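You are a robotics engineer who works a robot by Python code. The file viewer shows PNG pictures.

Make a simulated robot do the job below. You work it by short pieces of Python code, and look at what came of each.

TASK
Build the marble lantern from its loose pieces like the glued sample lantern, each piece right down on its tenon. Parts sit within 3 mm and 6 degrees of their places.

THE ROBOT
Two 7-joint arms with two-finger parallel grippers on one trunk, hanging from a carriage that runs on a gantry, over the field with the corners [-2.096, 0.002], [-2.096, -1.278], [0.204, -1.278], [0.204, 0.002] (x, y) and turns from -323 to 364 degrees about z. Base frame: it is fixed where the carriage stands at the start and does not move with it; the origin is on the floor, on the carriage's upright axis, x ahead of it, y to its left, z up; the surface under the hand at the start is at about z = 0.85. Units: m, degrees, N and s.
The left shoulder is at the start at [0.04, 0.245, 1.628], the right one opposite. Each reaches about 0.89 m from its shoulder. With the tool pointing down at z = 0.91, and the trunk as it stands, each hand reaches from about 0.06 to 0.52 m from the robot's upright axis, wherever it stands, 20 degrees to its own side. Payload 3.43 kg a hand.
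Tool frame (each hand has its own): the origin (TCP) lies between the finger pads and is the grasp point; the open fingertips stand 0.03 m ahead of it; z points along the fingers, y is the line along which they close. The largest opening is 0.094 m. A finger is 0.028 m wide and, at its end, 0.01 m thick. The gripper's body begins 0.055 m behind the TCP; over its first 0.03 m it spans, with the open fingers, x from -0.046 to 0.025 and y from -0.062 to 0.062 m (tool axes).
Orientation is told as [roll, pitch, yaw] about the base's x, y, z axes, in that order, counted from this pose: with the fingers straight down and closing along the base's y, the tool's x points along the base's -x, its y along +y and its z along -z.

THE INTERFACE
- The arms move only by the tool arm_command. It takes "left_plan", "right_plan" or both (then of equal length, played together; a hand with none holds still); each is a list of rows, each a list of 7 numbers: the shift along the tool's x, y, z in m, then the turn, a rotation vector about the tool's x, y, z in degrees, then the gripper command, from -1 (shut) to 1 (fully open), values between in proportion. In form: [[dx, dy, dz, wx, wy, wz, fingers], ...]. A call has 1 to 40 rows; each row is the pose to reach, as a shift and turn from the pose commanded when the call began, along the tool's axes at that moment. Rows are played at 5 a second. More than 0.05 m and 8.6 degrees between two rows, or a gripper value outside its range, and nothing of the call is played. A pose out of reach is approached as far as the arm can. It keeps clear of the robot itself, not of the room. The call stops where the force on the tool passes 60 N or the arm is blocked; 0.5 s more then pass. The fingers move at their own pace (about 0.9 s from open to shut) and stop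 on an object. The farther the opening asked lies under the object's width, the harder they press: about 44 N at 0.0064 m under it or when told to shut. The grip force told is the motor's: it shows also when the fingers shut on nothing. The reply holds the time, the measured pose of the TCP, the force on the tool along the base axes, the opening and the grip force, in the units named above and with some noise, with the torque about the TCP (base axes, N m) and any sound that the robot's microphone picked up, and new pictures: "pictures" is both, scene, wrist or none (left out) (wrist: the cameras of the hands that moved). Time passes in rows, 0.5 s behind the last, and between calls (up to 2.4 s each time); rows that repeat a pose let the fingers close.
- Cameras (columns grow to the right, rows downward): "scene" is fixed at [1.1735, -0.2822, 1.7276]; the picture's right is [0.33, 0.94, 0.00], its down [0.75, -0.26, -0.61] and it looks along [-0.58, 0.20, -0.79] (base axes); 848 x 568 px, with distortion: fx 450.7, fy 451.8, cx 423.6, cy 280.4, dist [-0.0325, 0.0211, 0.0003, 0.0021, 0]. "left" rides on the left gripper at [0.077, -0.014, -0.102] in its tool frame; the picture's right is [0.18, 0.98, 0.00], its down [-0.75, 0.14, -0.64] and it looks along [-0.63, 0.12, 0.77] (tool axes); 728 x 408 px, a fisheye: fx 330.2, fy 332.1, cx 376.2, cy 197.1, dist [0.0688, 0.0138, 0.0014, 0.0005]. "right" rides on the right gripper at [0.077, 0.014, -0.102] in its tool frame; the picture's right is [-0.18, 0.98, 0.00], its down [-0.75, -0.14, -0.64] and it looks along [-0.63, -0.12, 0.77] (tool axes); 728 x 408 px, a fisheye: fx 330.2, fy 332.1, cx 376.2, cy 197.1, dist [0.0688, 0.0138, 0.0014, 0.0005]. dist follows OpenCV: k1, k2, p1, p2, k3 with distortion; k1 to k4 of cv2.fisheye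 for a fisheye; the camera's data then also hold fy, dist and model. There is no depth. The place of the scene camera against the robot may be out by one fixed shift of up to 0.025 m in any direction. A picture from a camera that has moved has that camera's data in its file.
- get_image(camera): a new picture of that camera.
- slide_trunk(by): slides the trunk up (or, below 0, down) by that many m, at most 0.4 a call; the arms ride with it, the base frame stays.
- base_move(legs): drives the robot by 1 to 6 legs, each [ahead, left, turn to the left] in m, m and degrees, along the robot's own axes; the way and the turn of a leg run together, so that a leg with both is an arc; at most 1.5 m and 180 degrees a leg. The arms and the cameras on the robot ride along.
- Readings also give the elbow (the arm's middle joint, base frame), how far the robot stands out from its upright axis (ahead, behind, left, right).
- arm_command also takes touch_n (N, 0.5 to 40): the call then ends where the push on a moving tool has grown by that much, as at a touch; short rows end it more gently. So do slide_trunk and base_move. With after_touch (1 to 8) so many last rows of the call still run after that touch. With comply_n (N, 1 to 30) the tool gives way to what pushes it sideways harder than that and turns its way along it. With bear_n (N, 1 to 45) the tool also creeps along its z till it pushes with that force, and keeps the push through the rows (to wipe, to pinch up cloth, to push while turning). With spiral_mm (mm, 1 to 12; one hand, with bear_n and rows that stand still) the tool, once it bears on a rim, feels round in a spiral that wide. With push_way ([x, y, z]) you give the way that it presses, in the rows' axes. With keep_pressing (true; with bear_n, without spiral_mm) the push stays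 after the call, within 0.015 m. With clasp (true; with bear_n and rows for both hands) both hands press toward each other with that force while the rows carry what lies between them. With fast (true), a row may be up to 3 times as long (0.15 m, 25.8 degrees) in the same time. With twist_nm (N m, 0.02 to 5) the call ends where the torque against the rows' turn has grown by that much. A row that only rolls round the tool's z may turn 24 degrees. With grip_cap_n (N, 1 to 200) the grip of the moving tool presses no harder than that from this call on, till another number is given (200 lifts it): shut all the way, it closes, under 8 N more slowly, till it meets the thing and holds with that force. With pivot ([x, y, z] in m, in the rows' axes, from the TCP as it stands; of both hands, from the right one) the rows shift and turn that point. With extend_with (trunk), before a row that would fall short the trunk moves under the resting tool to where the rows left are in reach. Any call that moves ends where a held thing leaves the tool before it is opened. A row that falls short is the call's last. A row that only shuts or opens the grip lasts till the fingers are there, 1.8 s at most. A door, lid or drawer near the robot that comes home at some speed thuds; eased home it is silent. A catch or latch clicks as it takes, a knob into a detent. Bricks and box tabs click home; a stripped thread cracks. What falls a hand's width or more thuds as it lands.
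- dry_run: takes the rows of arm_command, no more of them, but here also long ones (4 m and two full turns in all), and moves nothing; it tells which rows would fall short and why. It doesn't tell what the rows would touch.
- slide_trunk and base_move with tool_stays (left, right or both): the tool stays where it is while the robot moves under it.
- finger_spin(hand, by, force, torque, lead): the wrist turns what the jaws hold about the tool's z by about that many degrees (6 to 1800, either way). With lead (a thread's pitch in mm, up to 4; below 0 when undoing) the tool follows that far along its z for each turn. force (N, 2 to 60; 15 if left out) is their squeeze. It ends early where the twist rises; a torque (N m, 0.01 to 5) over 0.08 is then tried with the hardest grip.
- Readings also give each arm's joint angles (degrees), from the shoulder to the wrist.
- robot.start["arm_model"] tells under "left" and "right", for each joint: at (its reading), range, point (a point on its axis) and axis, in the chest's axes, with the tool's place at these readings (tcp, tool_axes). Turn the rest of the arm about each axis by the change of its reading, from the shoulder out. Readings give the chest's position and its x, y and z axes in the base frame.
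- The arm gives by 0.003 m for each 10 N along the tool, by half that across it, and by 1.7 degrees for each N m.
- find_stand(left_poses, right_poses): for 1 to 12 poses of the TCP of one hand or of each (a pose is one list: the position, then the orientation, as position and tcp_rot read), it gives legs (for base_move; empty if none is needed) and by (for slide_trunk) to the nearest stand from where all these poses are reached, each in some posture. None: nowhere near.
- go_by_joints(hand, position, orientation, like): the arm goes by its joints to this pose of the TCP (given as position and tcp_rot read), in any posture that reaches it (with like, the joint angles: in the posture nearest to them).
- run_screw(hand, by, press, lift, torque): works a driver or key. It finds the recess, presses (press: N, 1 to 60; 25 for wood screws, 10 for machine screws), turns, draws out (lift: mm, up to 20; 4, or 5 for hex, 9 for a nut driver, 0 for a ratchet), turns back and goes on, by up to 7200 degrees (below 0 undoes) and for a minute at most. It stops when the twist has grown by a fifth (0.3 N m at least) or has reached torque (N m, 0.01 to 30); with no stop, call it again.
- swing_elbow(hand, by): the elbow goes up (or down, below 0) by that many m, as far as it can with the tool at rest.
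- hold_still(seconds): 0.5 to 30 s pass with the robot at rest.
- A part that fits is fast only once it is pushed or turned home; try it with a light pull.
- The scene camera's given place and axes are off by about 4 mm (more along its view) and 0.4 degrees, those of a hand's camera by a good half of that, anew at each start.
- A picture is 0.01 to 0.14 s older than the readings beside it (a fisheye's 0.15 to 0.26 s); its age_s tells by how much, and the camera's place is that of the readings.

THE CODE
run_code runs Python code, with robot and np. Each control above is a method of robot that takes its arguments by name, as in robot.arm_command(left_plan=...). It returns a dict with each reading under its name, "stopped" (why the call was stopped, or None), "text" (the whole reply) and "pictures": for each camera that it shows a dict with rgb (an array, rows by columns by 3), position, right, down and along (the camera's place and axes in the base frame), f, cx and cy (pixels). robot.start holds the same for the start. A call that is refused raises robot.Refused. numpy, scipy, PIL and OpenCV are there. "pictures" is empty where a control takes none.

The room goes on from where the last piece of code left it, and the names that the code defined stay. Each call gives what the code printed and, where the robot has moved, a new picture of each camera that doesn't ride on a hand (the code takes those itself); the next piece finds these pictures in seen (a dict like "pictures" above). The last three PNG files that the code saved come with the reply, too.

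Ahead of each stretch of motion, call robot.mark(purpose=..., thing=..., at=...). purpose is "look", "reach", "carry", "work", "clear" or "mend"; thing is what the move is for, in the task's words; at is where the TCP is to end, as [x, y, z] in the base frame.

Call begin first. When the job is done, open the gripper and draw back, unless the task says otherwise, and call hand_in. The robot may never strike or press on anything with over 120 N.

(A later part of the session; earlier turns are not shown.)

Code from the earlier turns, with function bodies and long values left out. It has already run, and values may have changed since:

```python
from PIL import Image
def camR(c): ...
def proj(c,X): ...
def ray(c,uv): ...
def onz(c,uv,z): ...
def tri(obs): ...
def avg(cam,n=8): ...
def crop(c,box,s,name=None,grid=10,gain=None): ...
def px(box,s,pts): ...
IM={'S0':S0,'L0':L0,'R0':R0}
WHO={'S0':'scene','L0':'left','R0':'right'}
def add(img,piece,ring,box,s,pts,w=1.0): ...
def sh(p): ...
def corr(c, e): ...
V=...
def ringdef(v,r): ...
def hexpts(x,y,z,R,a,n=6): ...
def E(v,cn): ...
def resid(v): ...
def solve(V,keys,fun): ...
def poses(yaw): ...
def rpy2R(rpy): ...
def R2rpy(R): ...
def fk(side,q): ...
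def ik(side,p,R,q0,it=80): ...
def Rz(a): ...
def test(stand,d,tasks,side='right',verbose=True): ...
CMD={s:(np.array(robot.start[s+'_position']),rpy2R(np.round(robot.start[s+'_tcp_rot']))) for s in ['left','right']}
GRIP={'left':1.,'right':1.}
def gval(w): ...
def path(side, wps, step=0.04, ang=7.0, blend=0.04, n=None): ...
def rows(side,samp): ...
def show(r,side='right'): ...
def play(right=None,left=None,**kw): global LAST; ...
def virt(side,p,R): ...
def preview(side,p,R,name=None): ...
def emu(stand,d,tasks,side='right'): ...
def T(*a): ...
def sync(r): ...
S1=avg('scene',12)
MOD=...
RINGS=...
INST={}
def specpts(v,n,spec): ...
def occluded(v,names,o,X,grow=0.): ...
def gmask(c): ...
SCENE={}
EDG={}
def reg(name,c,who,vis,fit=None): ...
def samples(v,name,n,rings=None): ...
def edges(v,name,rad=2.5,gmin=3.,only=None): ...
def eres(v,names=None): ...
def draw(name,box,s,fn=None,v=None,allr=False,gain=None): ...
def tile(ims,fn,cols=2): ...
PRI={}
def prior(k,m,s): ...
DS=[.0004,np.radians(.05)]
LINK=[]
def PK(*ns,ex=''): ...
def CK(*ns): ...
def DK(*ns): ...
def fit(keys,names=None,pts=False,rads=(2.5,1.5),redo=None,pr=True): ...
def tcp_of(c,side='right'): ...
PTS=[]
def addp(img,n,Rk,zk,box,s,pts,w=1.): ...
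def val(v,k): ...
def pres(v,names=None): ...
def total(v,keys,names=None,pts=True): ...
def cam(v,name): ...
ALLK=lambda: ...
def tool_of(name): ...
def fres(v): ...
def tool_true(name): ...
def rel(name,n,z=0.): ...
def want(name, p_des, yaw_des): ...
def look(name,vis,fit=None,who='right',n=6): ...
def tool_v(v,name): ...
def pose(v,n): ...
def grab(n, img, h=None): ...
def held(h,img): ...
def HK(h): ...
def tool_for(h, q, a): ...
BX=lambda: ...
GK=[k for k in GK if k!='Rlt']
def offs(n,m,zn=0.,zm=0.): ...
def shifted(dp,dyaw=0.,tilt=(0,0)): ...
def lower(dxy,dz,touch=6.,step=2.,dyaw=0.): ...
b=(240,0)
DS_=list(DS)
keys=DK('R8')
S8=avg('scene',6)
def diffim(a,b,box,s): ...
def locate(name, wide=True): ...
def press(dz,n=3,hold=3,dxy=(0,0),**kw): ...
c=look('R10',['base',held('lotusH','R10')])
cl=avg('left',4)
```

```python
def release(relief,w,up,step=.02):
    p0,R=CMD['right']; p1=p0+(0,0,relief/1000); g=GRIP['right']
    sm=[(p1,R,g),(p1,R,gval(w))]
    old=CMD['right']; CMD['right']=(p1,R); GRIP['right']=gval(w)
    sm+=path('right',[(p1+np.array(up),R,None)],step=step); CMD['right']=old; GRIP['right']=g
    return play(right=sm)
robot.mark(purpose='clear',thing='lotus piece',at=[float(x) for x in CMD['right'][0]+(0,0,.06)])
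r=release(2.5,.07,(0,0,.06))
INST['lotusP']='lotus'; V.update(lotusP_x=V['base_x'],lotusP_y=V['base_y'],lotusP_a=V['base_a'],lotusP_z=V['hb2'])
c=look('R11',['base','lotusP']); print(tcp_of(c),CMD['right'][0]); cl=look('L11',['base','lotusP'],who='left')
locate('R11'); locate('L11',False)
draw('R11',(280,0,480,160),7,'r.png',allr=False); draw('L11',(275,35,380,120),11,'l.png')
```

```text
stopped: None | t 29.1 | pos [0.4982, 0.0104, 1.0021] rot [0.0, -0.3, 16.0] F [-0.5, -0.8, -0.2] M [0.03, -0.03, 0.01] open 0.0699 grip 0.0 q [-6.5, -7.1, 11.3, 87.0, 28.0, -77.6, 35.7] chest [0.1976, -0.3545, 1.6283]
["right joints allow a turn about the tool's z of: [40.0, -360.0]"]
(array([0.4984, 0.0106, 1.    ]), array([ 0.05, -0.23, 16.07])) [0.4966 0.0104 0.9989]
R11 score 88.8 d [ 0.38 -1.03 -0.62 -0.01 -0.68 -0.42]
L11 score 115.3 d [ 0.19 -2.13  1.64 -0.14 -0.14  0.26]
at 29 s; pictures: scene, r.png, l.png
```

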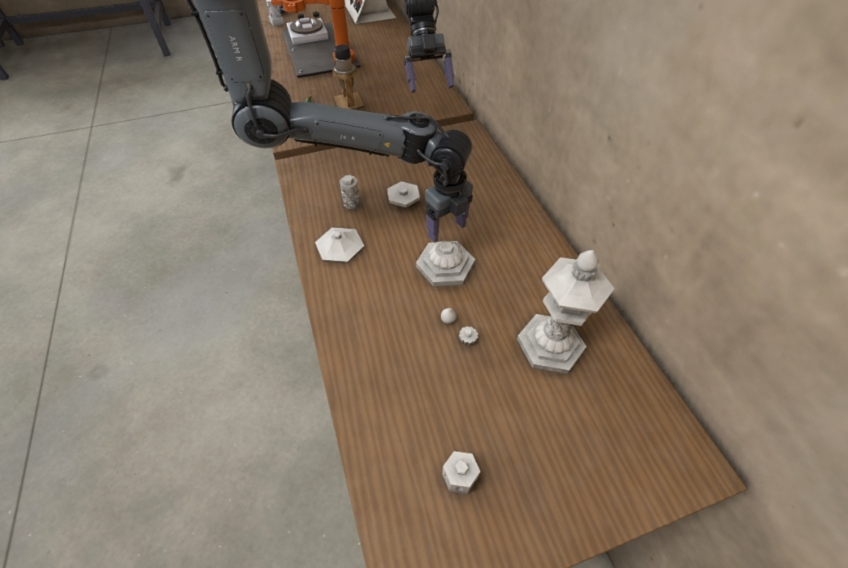

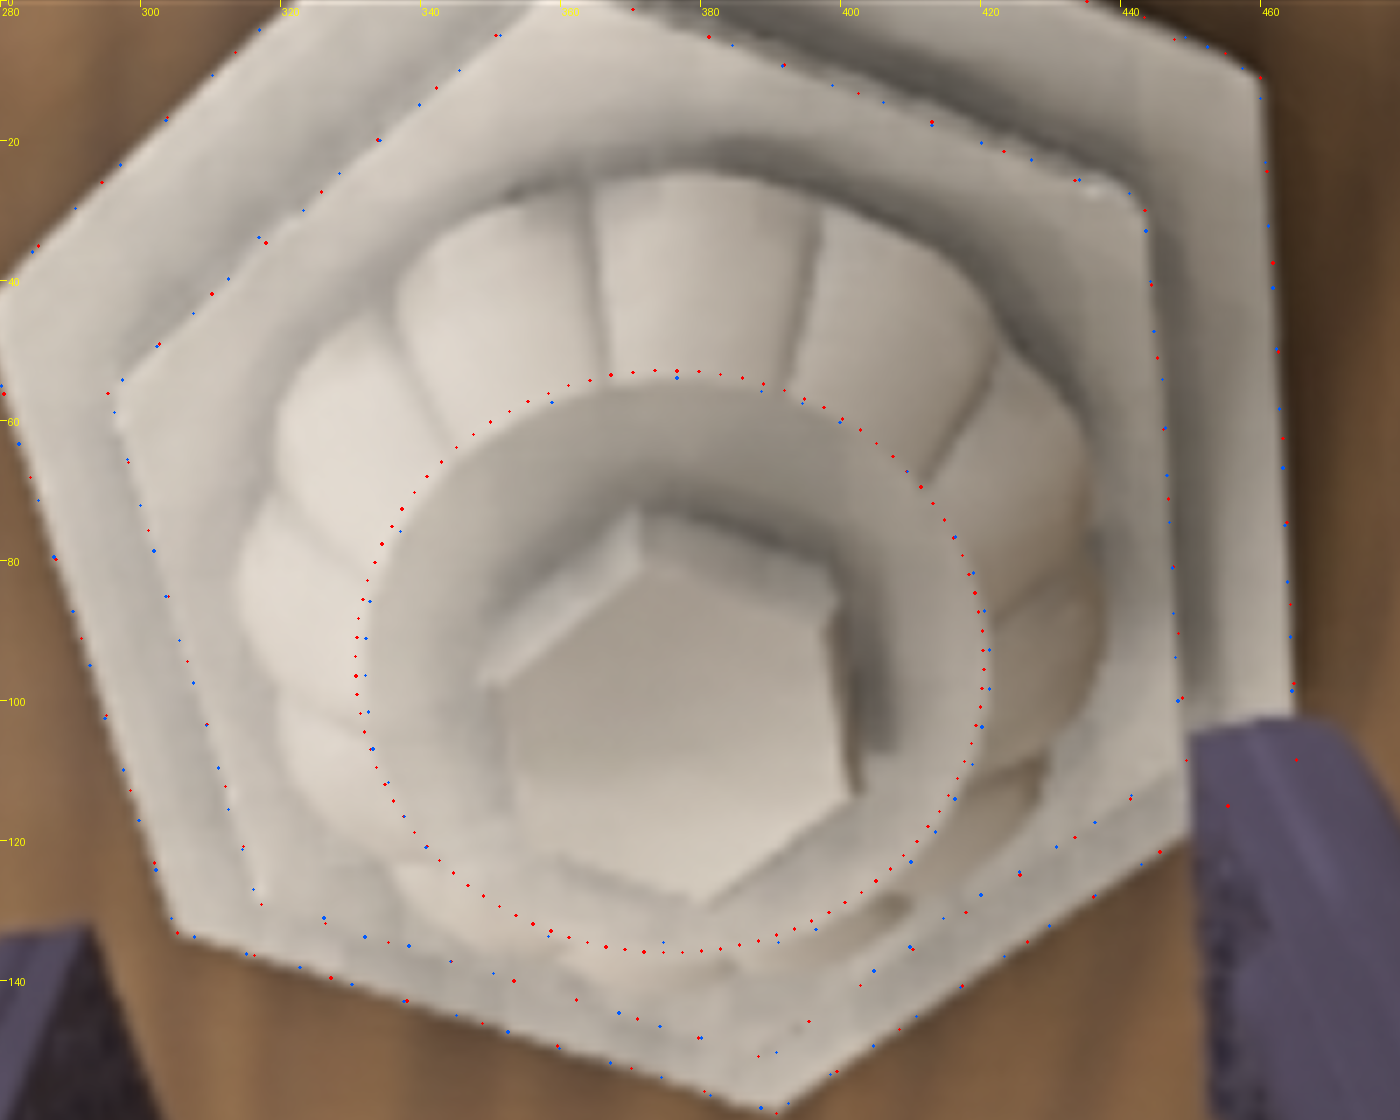

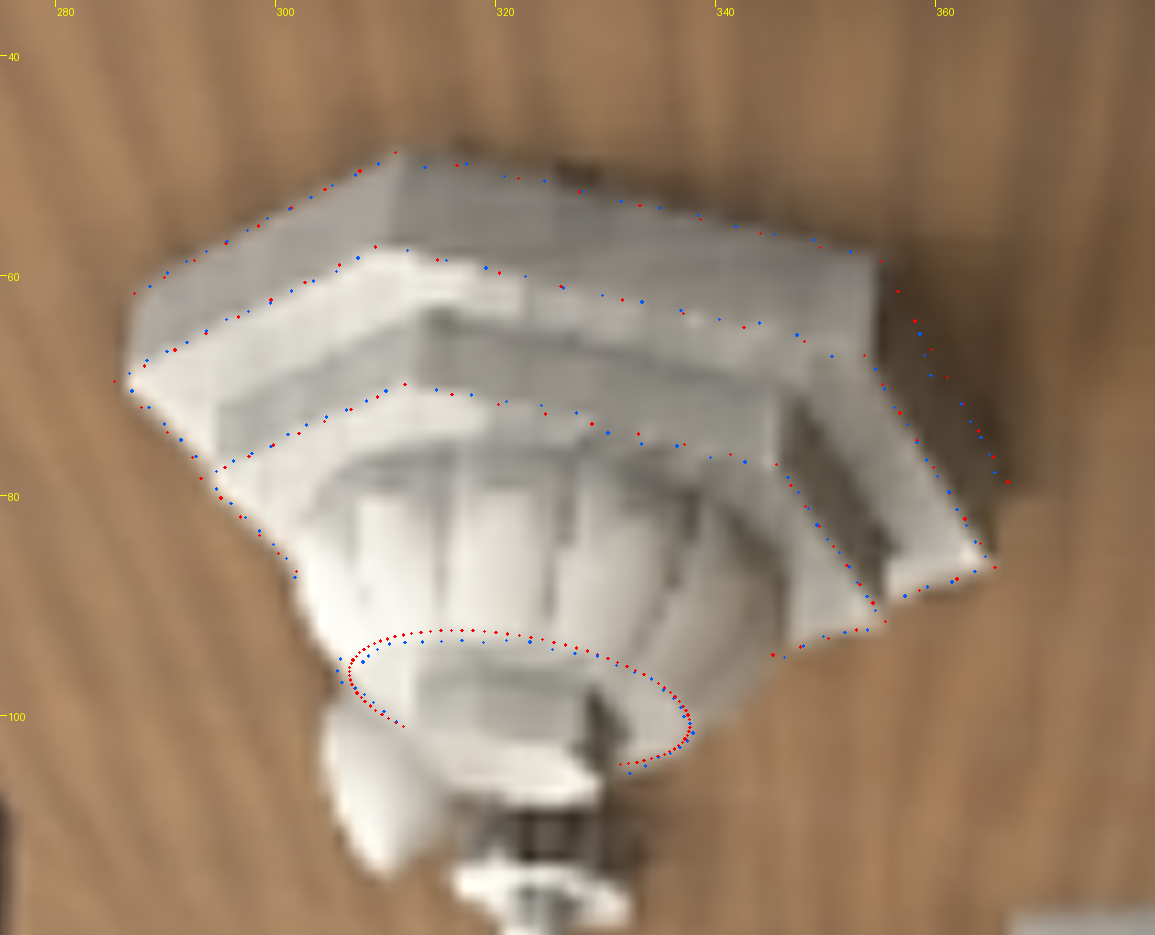

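```python
TIE={}
_pose=pose
def pose(v,n):
    if n in TIE:
        x,y,a,z=TIE[n](v); return np.array([x,y,v['zt']+z]),Rz(a)
    return _pose(v,n)
V.update(s_lz=V['hb2'],s_pz=0.,s_fz=0.)
INST.update(sbase='base',slotus='lotus',spost='post',splat='plat',sfire='fire',sroof='roof')
for n,zf in dict(sbase=lambda v:0,slotus=lambda v:v['s_lz'],spost=lambda v:v['s_lz']+v['hlb'],splat=lambda v:v['zplb']+v['tpl']-v['hpl'],sfire=lambda v:v['zplb']+v['tpl'],sroof=lambda v:v['zrfb']).items():
    TIE[n]=lambda v,zf=zf:(v['sample_x'],v['sample_y'],v['sample_a'],zf(v))
SM=['sbase','slotus','spost','splat','sfire','sroof']
for n in ['R0','L0','L11','S1']:
    SCENE[n]=(SCENE[n][0]+SM,SCENE[n][1]+['sbase','slotus','splat','sroof'])
addp('R11','lotusP','Rltc','hlt',(280,0),7,[(642,565),(503,692),(525,848),(700,900),(840,795),(822,630)],.6)
for n in ['R7','R8','R9']:
    SCENE.pop(n)
    for k in [k for k in EDG if k[0]==n]: EDG.pop(k)
PTS[:]=[p for p in PTS if p[0]!='R8']
PRI['lotusH_z']=(V['lotusH_z'],.003)
LINK.append(lambda v:(pose(v,'lotusH@R4')[0][2]-v['zt'])/.0004)
sd=fit(ALLK()+PK('sample','base','lotus','plat','fire','roof')+HK('lotusH')+PK('lotusP',ex='z')+['s_lz'],pts=True,rads=(2.5,1.5))
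print(offs('lotusP','base',0,V['hb2']),offs('lotusH@R10','base',0,V['hb2']))
tile([draw('R0',(570,140,728,355),5),draw('L0',(295,80,440,280),5)],'r.png'); draw('L11',(350,105,430,255),9,'l.png')
```

```text
{'zt': (850.2, 0.93), 'Rb1': (75.17, 0.15), 'hb1': (16.3, 0.17), 'Rb2': (58.01, 0.12), 'hb2': (30.36, 0.18), 'Rbt': (18.56, 0.12), 'hbt': (40.77, 0.31), 'Rpl': (50.04, 0.16), 'zplb': (155.38, 0.37), 'tpl': (10.95, 0.25), 'Rrf': (65.58, 0.16), 'zrfb': (219.58, 0.43), 'trf': (7.21, 0.17), 'ztip': (316.68, 1.13), 'hpl': (29.59, 2.12), 'hplt': (39.96, 2.12), 'Rplt': (12.43, 1.76), 'Rfb': (33.22, 0.29), 'hfb': (48.79, 1.7), 'Rft': (11.31, 0.71), 'hft': (59.19, 1.77), 'hlt': (38.76, 0.61), 'hlb': (27.44, 0.62), 'Rrt': (9.84, 0.71), 'hrt': (46.61, 0.5), 'hru': (36.46, 1.1), 'Rltc': (15.55, 0.09), 'Rlt0': (17.5, 0.15), 'Rlf': (28.1, 0.11), 'fw': (978.92, 10.53), 'fd': (0.85, 0.25), 'fz': (30.04, 0.56), 'fx0': (0.1, 0.47), 'fy0': (0.03, 0.29), 'pre_x': (-0.17, 0.86), 'pre_y': (-0.2, 1.19), 'pre_a': (0.13, 0.1), 'scene_e0': (0.54, 1.64), 'scene_e1': (-3.47, 1.7), 'scene_e2': (-6.17, 1.92), 'scene_e3': (-0.07, 1.37), 'scene_e4': (-2.39, 1.47), 'scene_e5': (5.24, 1.49), 'left_e0': (-0.4, 0.9), 'left_e1': (-2.12, 1.07), 'left_e2': (-1.37, 1.08), 'left_e3': (0.18, 1.03), 'left_e4': (-1.72, 1.18), 'left_e5': (-2.91, 1.21), 'right_e0': (1.05, 0.38), 'right_e1': (0.19, 0.55), 'right_e2': (-0.88, 0.9), 'right_e3': (-2.49, 1.17), 'right_e4': (-1.0, 1.42), 'right_e5': (0.58, 1.37), 'sample_x': (793.01, 0.98), 'sample_y': (152.88, 0.69), 'sample_a': (60.19, 0.14), 'base_x': (500.98, 0.73), 'base_y': (11.64, 0.5), 'base_a': (15.37, 0.11), 'lotus_x': (836.99, 0.89), 'lotus_y': (-151.34, 0.65), 'lotus_a': (57.78, 0.28), 'plat_x': (238.75, 2.55), 'plat_y': (-17.21, 1.13), 'plat_a': (50.11, 1.94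), 'fire_x': (986.66, 1.15), 'fire_y': (-143.09, 0.81), 'fire_a': (63.28, 1.03), 'roof_x': (349.8, 0.91), 'roof_y': (-229.06, 0.74), 'roof_a': (6.05, 0.67), 'lotusH_x': (3.68, 0.72), 'lotusH_y': (0.15, 0.37), 'lotusH_z': (-56.36, 1.03), 'lotusH_a': (-0.83, 0.62), 'lotusH_tx': (-2.05, 3.86), 'lotusH_ty': (0.73, 3.91), 'lotusP_x': (501.1, 0.76), 'lotusP_y': (12.2, 0.5), 'lotusP_a': (15.13, 0.74), 'lotusP_z': (31.96, 0.65), 's_lz': (32.07, 0.69)}
rms px {'S1': 0.3, 'R0': 0.28, 'R2': 0.24, 'L2': 0.3, 'L0': 0.27, 'R3': 0.24, 'R4': 0.59, 'R6': 0.26, 'L6': 0.27, 'R10': 0.23, 'R11': 0.25, 'L11': 0.34}
(array([0.12, 0.56, 1.6 ]), np.float64(-0.24), array([0., 0.])) (array([-0.35,  0.56,  2.82]), np.float64(-0.02), array([-0.16,  0.11]))
at 29 s; pictures: r.png, l.png
```

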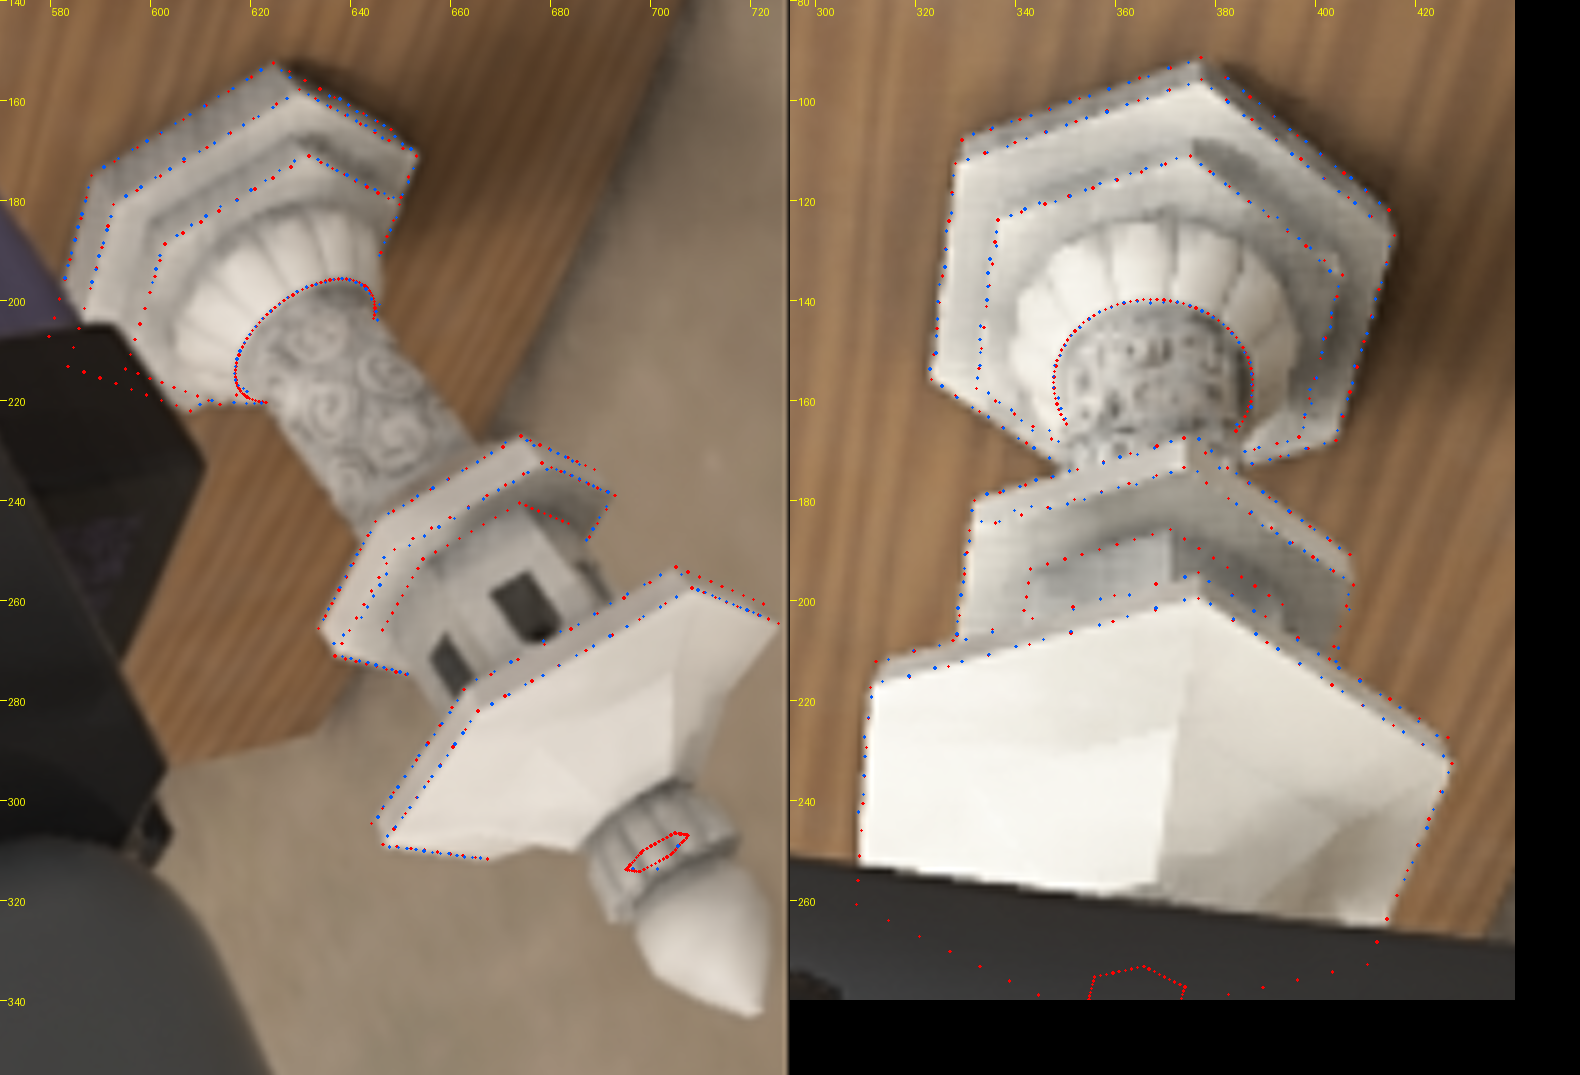

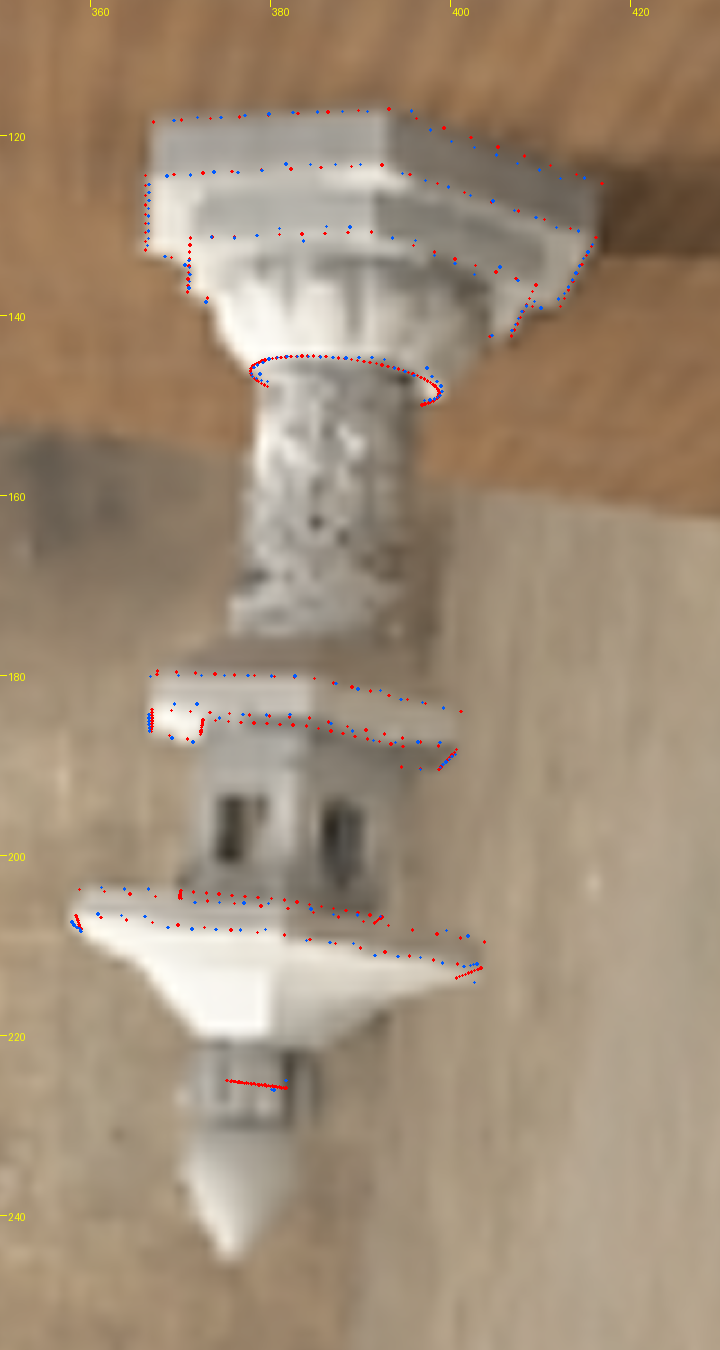

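```python
dz=V['lotusP_z']-V['hb2']
V['hlb']+=dz; V['hlt']+=dz; V['lotusP_z']=V['hb2']; V['s_lz']=V['hb2']; V['lotusH_z']-=dz; PRI['lotusH_z']=(V['lotusH_z'],.003)
LINK.pop()
LINK.append(lambda v:np.array([(v['lotusP_z']-v['hb2'])/.0002,(v['s_lz']-v['hb2'])/.0002]))
c=look('S2',['post','plat','roof','base','lotusP'],['post'],who='scene')
MOD['post']=lambda v:[(36,v['Rpo'],0,v['Rpo'],v['hpo']),(6,v['Rpt'],v['hpo'],v['Rpt'],v['hpt'])]
RINGS['post']=[(0,0),(0,1),(1,1)]
SCENE['L2']=(['base','roof','post'],['base','roof','post'])
V.update(hpo=.077,hpt=.0875,post_x=.197,post_y=-.161)
sd=fit(PK('post')+['Rpo','hpo','hpt','Rpt'],names=['S2','L2'],rads=(3,2,1.5))
tile([draw('S2',(325,165,375,220),14),draw('L2',(105,0,165,30),14)],'s.png')
robot.mark(purpose='reach',thing='carved post',at=[float(V['post_x']),float(V['post_y']),.927])
yaw=(V['post_a']-15+30)%60-30+15
pp=path('right',[((V['post_x']+.03,V['post_y']+.018,1.02),yaw,gval(.07)),((V['post_x'],V['post_y'],.985),yaw,gval(.07))],blend=.04)
print(yaw,robot.dry_run(right_plan=rows('right',pp))['text'])
```

```text
{'post_x': (197.67, 0.53), 'post_y': (-160.58, 0.44), 'post_a': (0.59, 6.58), 'Rpo': (25.08, 0.69), 'hpo': (75.85, 0.54), 'hpt': (86.68, 0.69), 'Rpt': (15.71, 0.46)}
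rms px {'S2': 0.24, 'L2': 0.29}
0.5861041988639428 every row is in reach
at 29 s; pictures: scene, s.png
```

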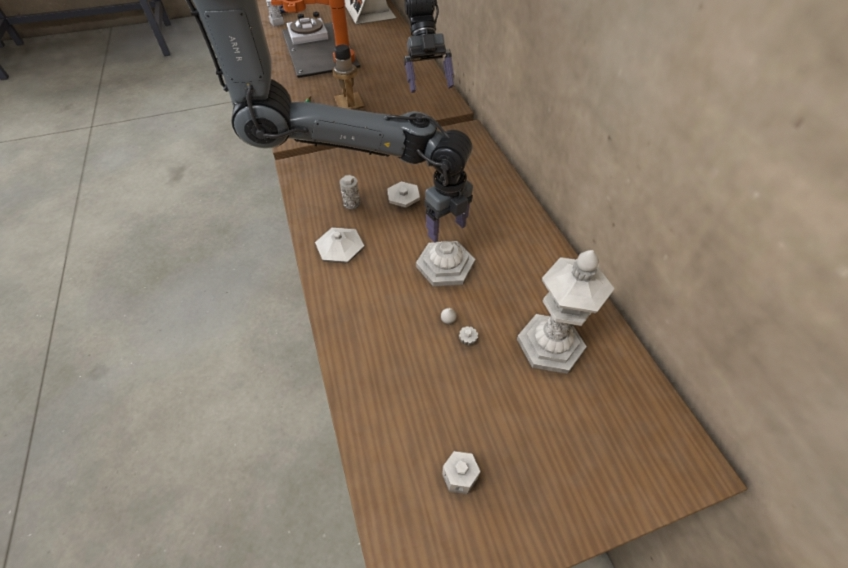

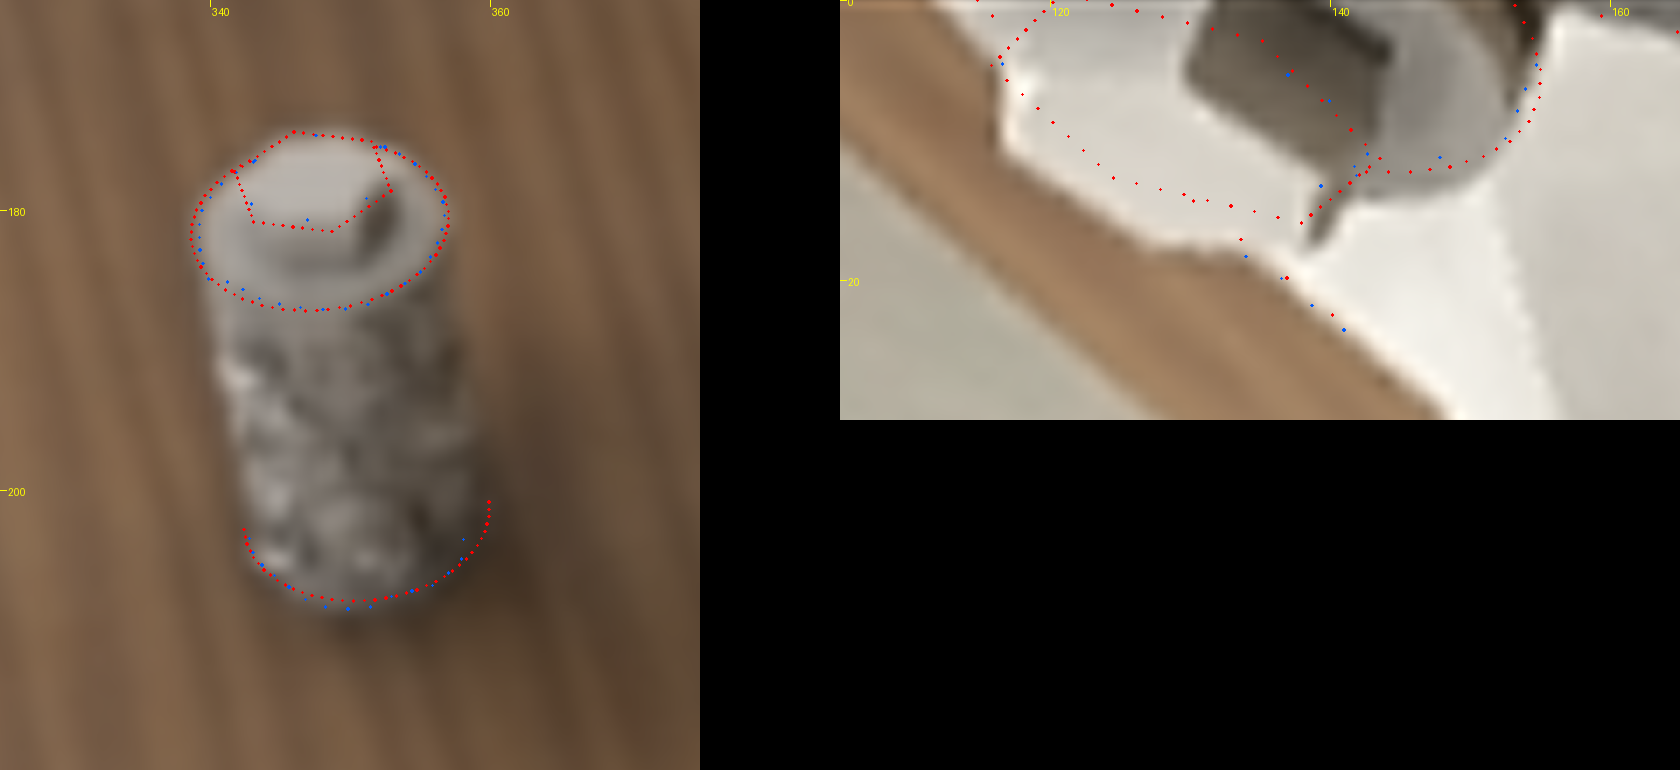

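```python
addp('L2','post','Rpt','hpt',(105,0),14,[(345,85),(482,178),(462,250),(310,250),(160,150),(168,72)],.7)
EDG.pop(('L2','post')); SCENE['L2']=(['base','roof','post'],['base','roof'])
V.update(post_a=12.,hpo=.079,hpt=.089,Rpt=.014,Rpo=.024,post_x=.2,post_y=-.162)
sd=fit(PK('post')+['Rpo','hpo','hpt','Rpt'],names=['S2','L2'],rads=(2,1.5))
print(np.round(pres(V,['L2'])*.4,1))
yaw=(V['post_a']-15+30)%60-30+15
r=play(right=path('right',[((V['post_x']+.03,V['post_y']+.018,1.02),yaw,gval(.075)),((V['post_x'],V['post_y'],.987),yaw,gval(.075))],blend=.04))
c=look('R12',['post','plat','roof']); print(tcp_of(c),CMD['right'][0])
draw('R12',(0,0,728,300),2.5,'r.png',allr=True); crop(c,(310,0,450,170),8,'s.png')
```

```text
{'post_x': (198.95, 0.5), 'post_y': (-161.79, 0.47), 'post_a': (17.37, 1.35), 'Rpo': (24.14, 0.47), 'hpo': (77.71, 0.79), 'hpt': (90.55, 0.39), 'Rpt': (14.19, 0.35)}
rms px {'S2': 0.34, 'L2': 0.28}
[-0.1 -0.2  0.3  0.   0.3  0.4  0.  -0.3  0.4  0.1  0.5 -0.2]
stopped: None | t 31.7 | pos [0.2004, -0.1621, 0.9883] rot [0.0, -0.2, 17.4] F [-0.3, 0.0, -0.2] M [-0.01, -0.01, -0.02] open 0.0747 grip 0.1 q [-22.7, -8.9, -40.1, 86.4, 54.0, -63.5, 58.9] chest [0.1977, -0.3545, 1.6286]
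["right joints allow a turn about the tool's z of: [0.0, -360.0]"]
(array([ 0.2015, -0.1624,  0.9885]), array([ 0.14, -0.2 , 17.38])) [ 0.1989517  -0.16178946  0.987     ]
at 32 s; pictures: scene, r.png, s.png
```

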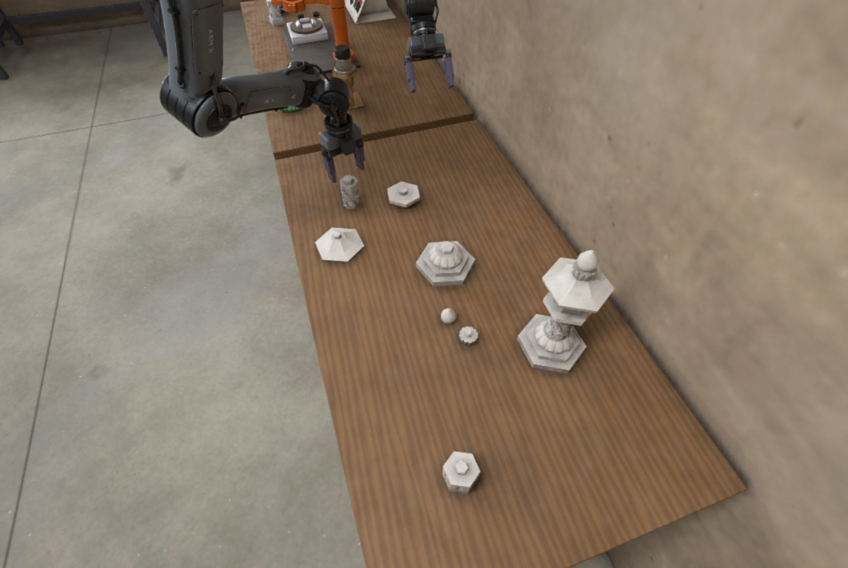

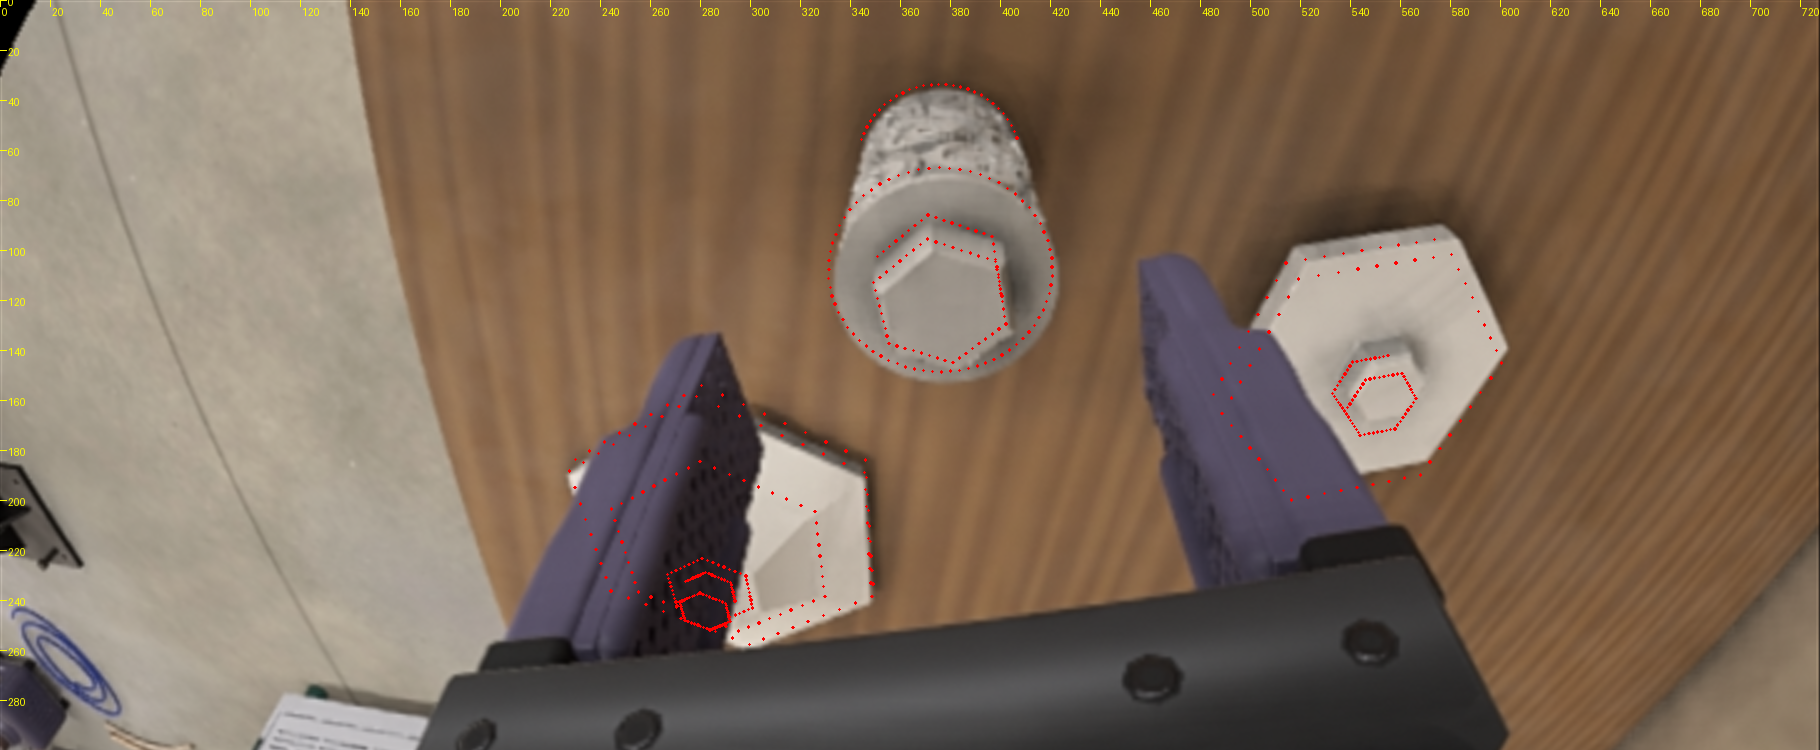

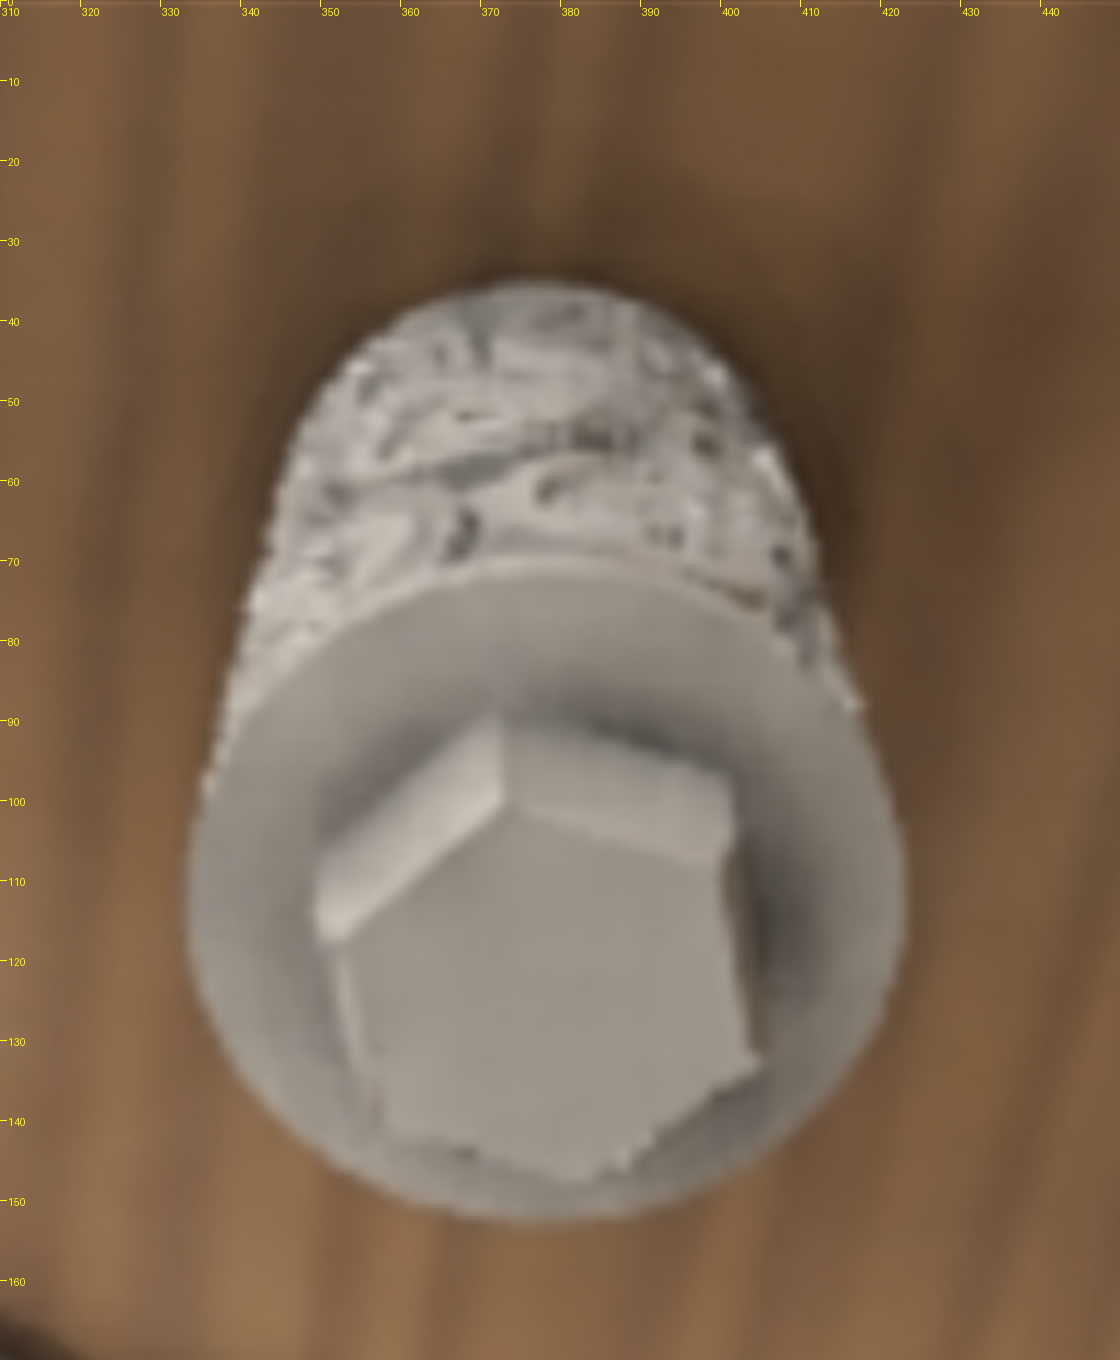

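```python
V.update(Rptc=.0132,Rpltc=.0115)
addp('R12','post','Rptc','hpt',(310,0),8,[(505,800),(342,940),(385,1128),(590,1183),(750,1062),(720,868)])
addp('R12','post','Rpt','hpo',(310,0),8,[(498,715),(320,860),(728,778)],.5)
addp('R12','plat','Rpl','hpl',(0,0),2.5,[(1301,258),(1462,241),(1509,349),(1428,461)],.5)
RINGS['post']=[(0,0),(0,1)]
for k in [k for k in EDG if k[1] in('post','plat')]: EDG.pop(k)
PRI['hpl']=(.027,.005); PRI['hplt']=(.037,.005)
keys=PK('post','plat')+['Rpo','hpo','hpt','Rpt','Rptc','hpl','hplt']+DK('R12')
solve(V,keys,lambda v:total(v,keys,['R12','L2'],False))
edges(V,'S1',3); edges(V,'S2',2)
print({k:round(V[k],4) for k in keys})
V['plat_x'],V['plat_y']=onz(cam(V,'S1'),[(402.8,192.3)],V['zt']+V['hpl'])[0][:2]
draw('R12',(480,70,620,200),8,'r.png',allr=True)
```

```text
{'post_x': np.float64(0.1983), 'post_y': np.float64(-0.1613), 'post_a': np.float64(18.0995), 'plat_x': np.float64(0.2312), 'plat_y': np.float64(-0.0185), 'plat_a': np.float64(49.8798), 'Rpo': np.float64(0.0225), 'hpo': np.float64(0.0802), 'hpt': np.float64(0.0912), 'Rpt': np.float64(0.0149), 'Rptc': np.float64(0.0137), 'hpl': np.float64(0.0285), 'hplt': np.float64(0.0389), 'R12_d0': np.float64(-0.0005), 'R12_d1': np.float64(-0.0021), 'R12_d2': np.float64(0.0002), 'R12_d3': np.float64(-0.0002), 'R12_d4': np.float64(0.0001), 'R12_d5': np.float64(0.0)}
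at 32 s; pictures: r.png
```

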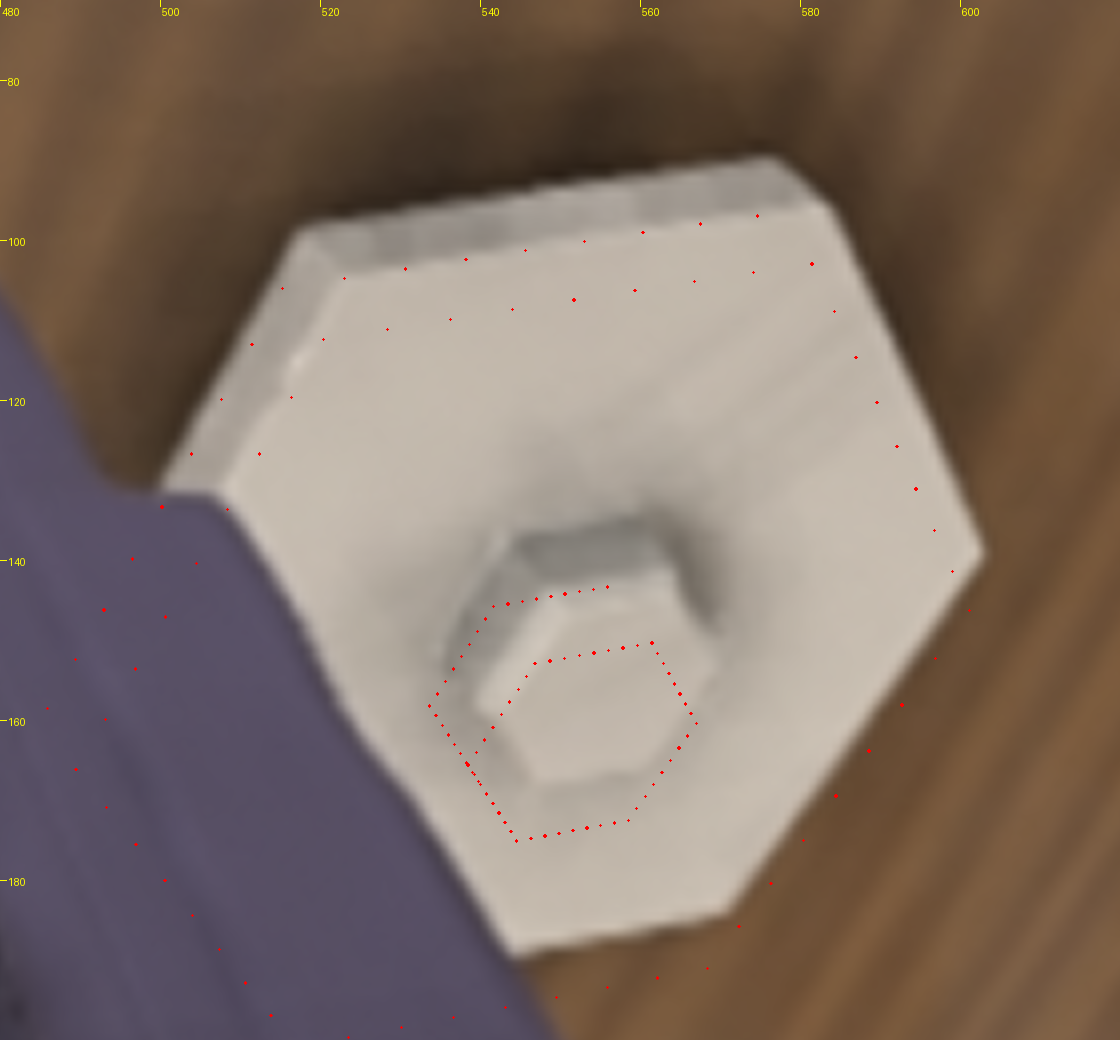

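```python
V.update(plat_x=.2315,plat_y=-.0185,hpl=.0265,hplt=.037,Rpo=.0238)
addp('R12','plat','Rpltc','hplt',(480,70),8,[(565,622),(520,712),(545,790),(655,772),(705,690),(665,610)],.3)
addp('S1','plat','Rpl','hpl',(305,165),8,[(768,126),(654,187),(670,285),(803,315),(917,252),(895,157)],.7)
RINGS['plat']=[(1,0),(1,1)]; RINGS['roof']=[(0,0),(0,1)]
LINK.append(lambda v:(v['hb2']+v['hlb']+v['hpo']+v['hpl']-v['zplb']-v['tpl'])/.0003)
LINK.append(lambda v:(v['zplb']+v['tpl']+v['hfb']-v['zrfb'])/.0003)
PRI['hfb']=(.052,.005); PRI['hft']=(.062,.005); PRI['hpo']=(.079,.005); PRI['hpt']=(.09,.005); PRI['Rpo']=(.024,.003)
GK+=['Rpo','hpo','hpt','Rpt','Rptc','Rpltc']; GK=[k for k in GK if k not in('Rplt','Rrt','hrt','hru')]
BASEK=lambda: ALLK()+PK('sample','base','lotus','plat','fire','roof','post')+HK('lotusH')+PK('lotusP',ex='z')+['s_lz']
import time; t0=time.time()
sd=fit(BASEK(),pts=True,rads=(3,1.5)); print(time.time()-t0)
print({n:np.round([V[k]*1000 for k in DK(n)],1) for n in SCENE if WHO[n]!='scene'})
print(rel('R12','post',V['hpo']))
tile([draw('R12',(310,20,450,170),5,allr=True),draw('R12',(480,70,620,200),5),draw('S2',(325,165,425,220),7),draw('R12',(215,150,355,270),5)],'r.png')
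```

```text
{'zt': (850.49, 0.92), 'Rb1': (75.06, 0.14), 'hb1': (16.41, 0.17), 'Rb2': (57.94, 0.11), 'hb2': (30.45, 0.17), 'Rbt': (18.53, 0.12), 'hbt': (40.97, 0.3), 'Rpl': (50.06, 0.13), 'zplb': (155.34, 0.35), 'tpl': (10.77, 0.2), 'Rrf': (65.53, 0.14), 'zrfb': (219.34, 0.41), 'trf': (7.22, 0.16), 'ztip': (316.44, 1.11), 'hpl': (25.92, 0.35), 'hplt': (38.23, 0.69), 'Rfb': (32.91, 0.27), 'hfb': (53.14, 0.38), 'Rft': (11.21, 0.72), 'hft': (63.4, 1.04), 'hlt': (40.09, 0.29), 'hlb': (29.05, 0.25), 'Rltc': (15.48, 0.09), 'Rlt0': (17.46, 0.15), 'Rlf': (28.01, 0.1), 'fw': (978.52, 10.65), 'fd': (0.85, 0.24), 'fz': (30.08, 0.56), 'fx0': (0.13, 0.47), 'fy0': (0.06, 0.3), 'Rpo': (23.78, 0.12), 'hpo': (80.37, 0.35), 'hpt': (91.69, 0.35), 'Rpt': (14.76, 0.23), 'Rptc': (13.64, 0.1), 'Rpltc': (10.79, 0.52), 'pre_x': (-0.49, 0.9), 'pre_y': (0.07, 1.13), 'pre_a': (0.12, 0.09), 'scene_e0': (0.74, 1.58), 'scene_e1': (-2.26, 1.61), 'scene_e2': (-6.01, 1.79), 'scene_e3': (-1.7, 1.23), 'scene_e4': (-2.25, 1.37), 'scene_e5': (5.82, 1.28), 'left_e0': (-0.55, 0.86), 'left_e1': (-2.17, 1.05), 'left_e2': (-1.08, 1.04), 'left_e3': (0.27, 0.99), 'left_e4': (-2.2, 1.13), 'left_e5': (-1.77, 1.15), 'right_e0': (0.9, 0.36), 'right_e1': (0.06, 0.54), 'right_e2': (-0.89, 0.89), 'right_e3': (-1.94, 1.02), 'right_e4': (-1.95, 1.25), 'right_e5': (-0.38, 1.24), 'sample_x': (792.68, 0.97), 'sample_y': (152.99, 0.68), 'sample_a': (60.23, 0.13), 'base_x': (500.75, 0.72), 'base_y': (11.76, 0.48), 'base_a': (15.38, 0.11), 'lotus_x': (836.76, 0.89), 'lotus_y': (-151.15, 0.64), 'lotus_a': (57.74, 0.28), 'plat_x': (233.47, 0.83), 'plat_y': (-15.71, 0.69), 'plat_a': (50.02, 0.27), 'fire_x': (987.26, 1.13), 'fire_y': (-143.25, 0.78), 'fire_a': (63.15, 1.04), 'roof_x': (350.57, 0.83), 'roof_y': (-229.17, 0.62), 'roof_a':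 (5.67, 0.32), 'post_x': (198.94, 0.84), 'post_y': (-160.73, 0.62), 'post_a': (18.05, 0.36), 'lotusH_x': (2.94, 0.71), 'lotusH_y': (0.4, 0.38), 'lotusH_z': (-56.7, 0.99), 'lotusH_a': (-0.82, 0.62), 'lotusH_tx': (-0.44, 3.87), 'lotusH_ty': (2.88, 3.78), 'lotusP_x': (500.83, 0.75), 'lotusP_y': (12.26, 0.49), 'lotusP_a': (15.11, 0.74), 'lotusP_z': (30.48, 0.24), 's_lz': (30.44, 0.25)}
rms px {'S1': 0.31, 'R0': 0.3, 'R2': 0.24, 'L2': 0.28, 'L0': 0.27, 'R3': 0.29, 'R4': 0.56, 'R6': 0.29, 'L6': 0.27, 'R10': 0.25, 'R11': 0.24, 'L11': 0.35, 'S2': 0.45, 'R12': 0.32}
140.74769735336304
{'R0': array([ 0.3, -1. ,  0.9, -0.4,  0.7,  0. ]), 'R2': array([-0.6,  0.9,  1. ,  0.3,  0.5, -0. ]), 'L2': array([-0.8, -0.3,  2.1, -0.4,  1.1, -0.6]), 'L0': array([-0.3,  0.6, -0.6,  0.3, -0.2,  0.6]), 'R3': array([-0.6,  0.9, -1.4,  0.3, -0. , -0.1]), 'R4': array([ 0.9,  0.9,  0.3,  0.1, -0.1,  0.1]), 'R6': array([ 0.1,  0.5, -1.4,  0.1, -0.1,  0. ]), 'L6': array([ 0.6, -0.2,  0.1, -0.3, -0.4, -0.2]), 'R10': array([ 0.3, -1.7, -0.4, -0.2, -0.2, -0.1]), 'R11': array([ 0.3, -0.2, -0.7, -0.2, -0.1, -0. ]), 'L11': array([ 0.4, -0.3, -1.2,  0.3, -0.5,  0.2]), 'R12': array([-0.2, -1.2,  1. , -0.2, -0.6, -0.5])}
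(array([ -2.28,   1.79, -56.15]), np.float64(0.67), array([ 0.19, -0.2 , 17.38]))
at 32 s; pictures: r.png
```

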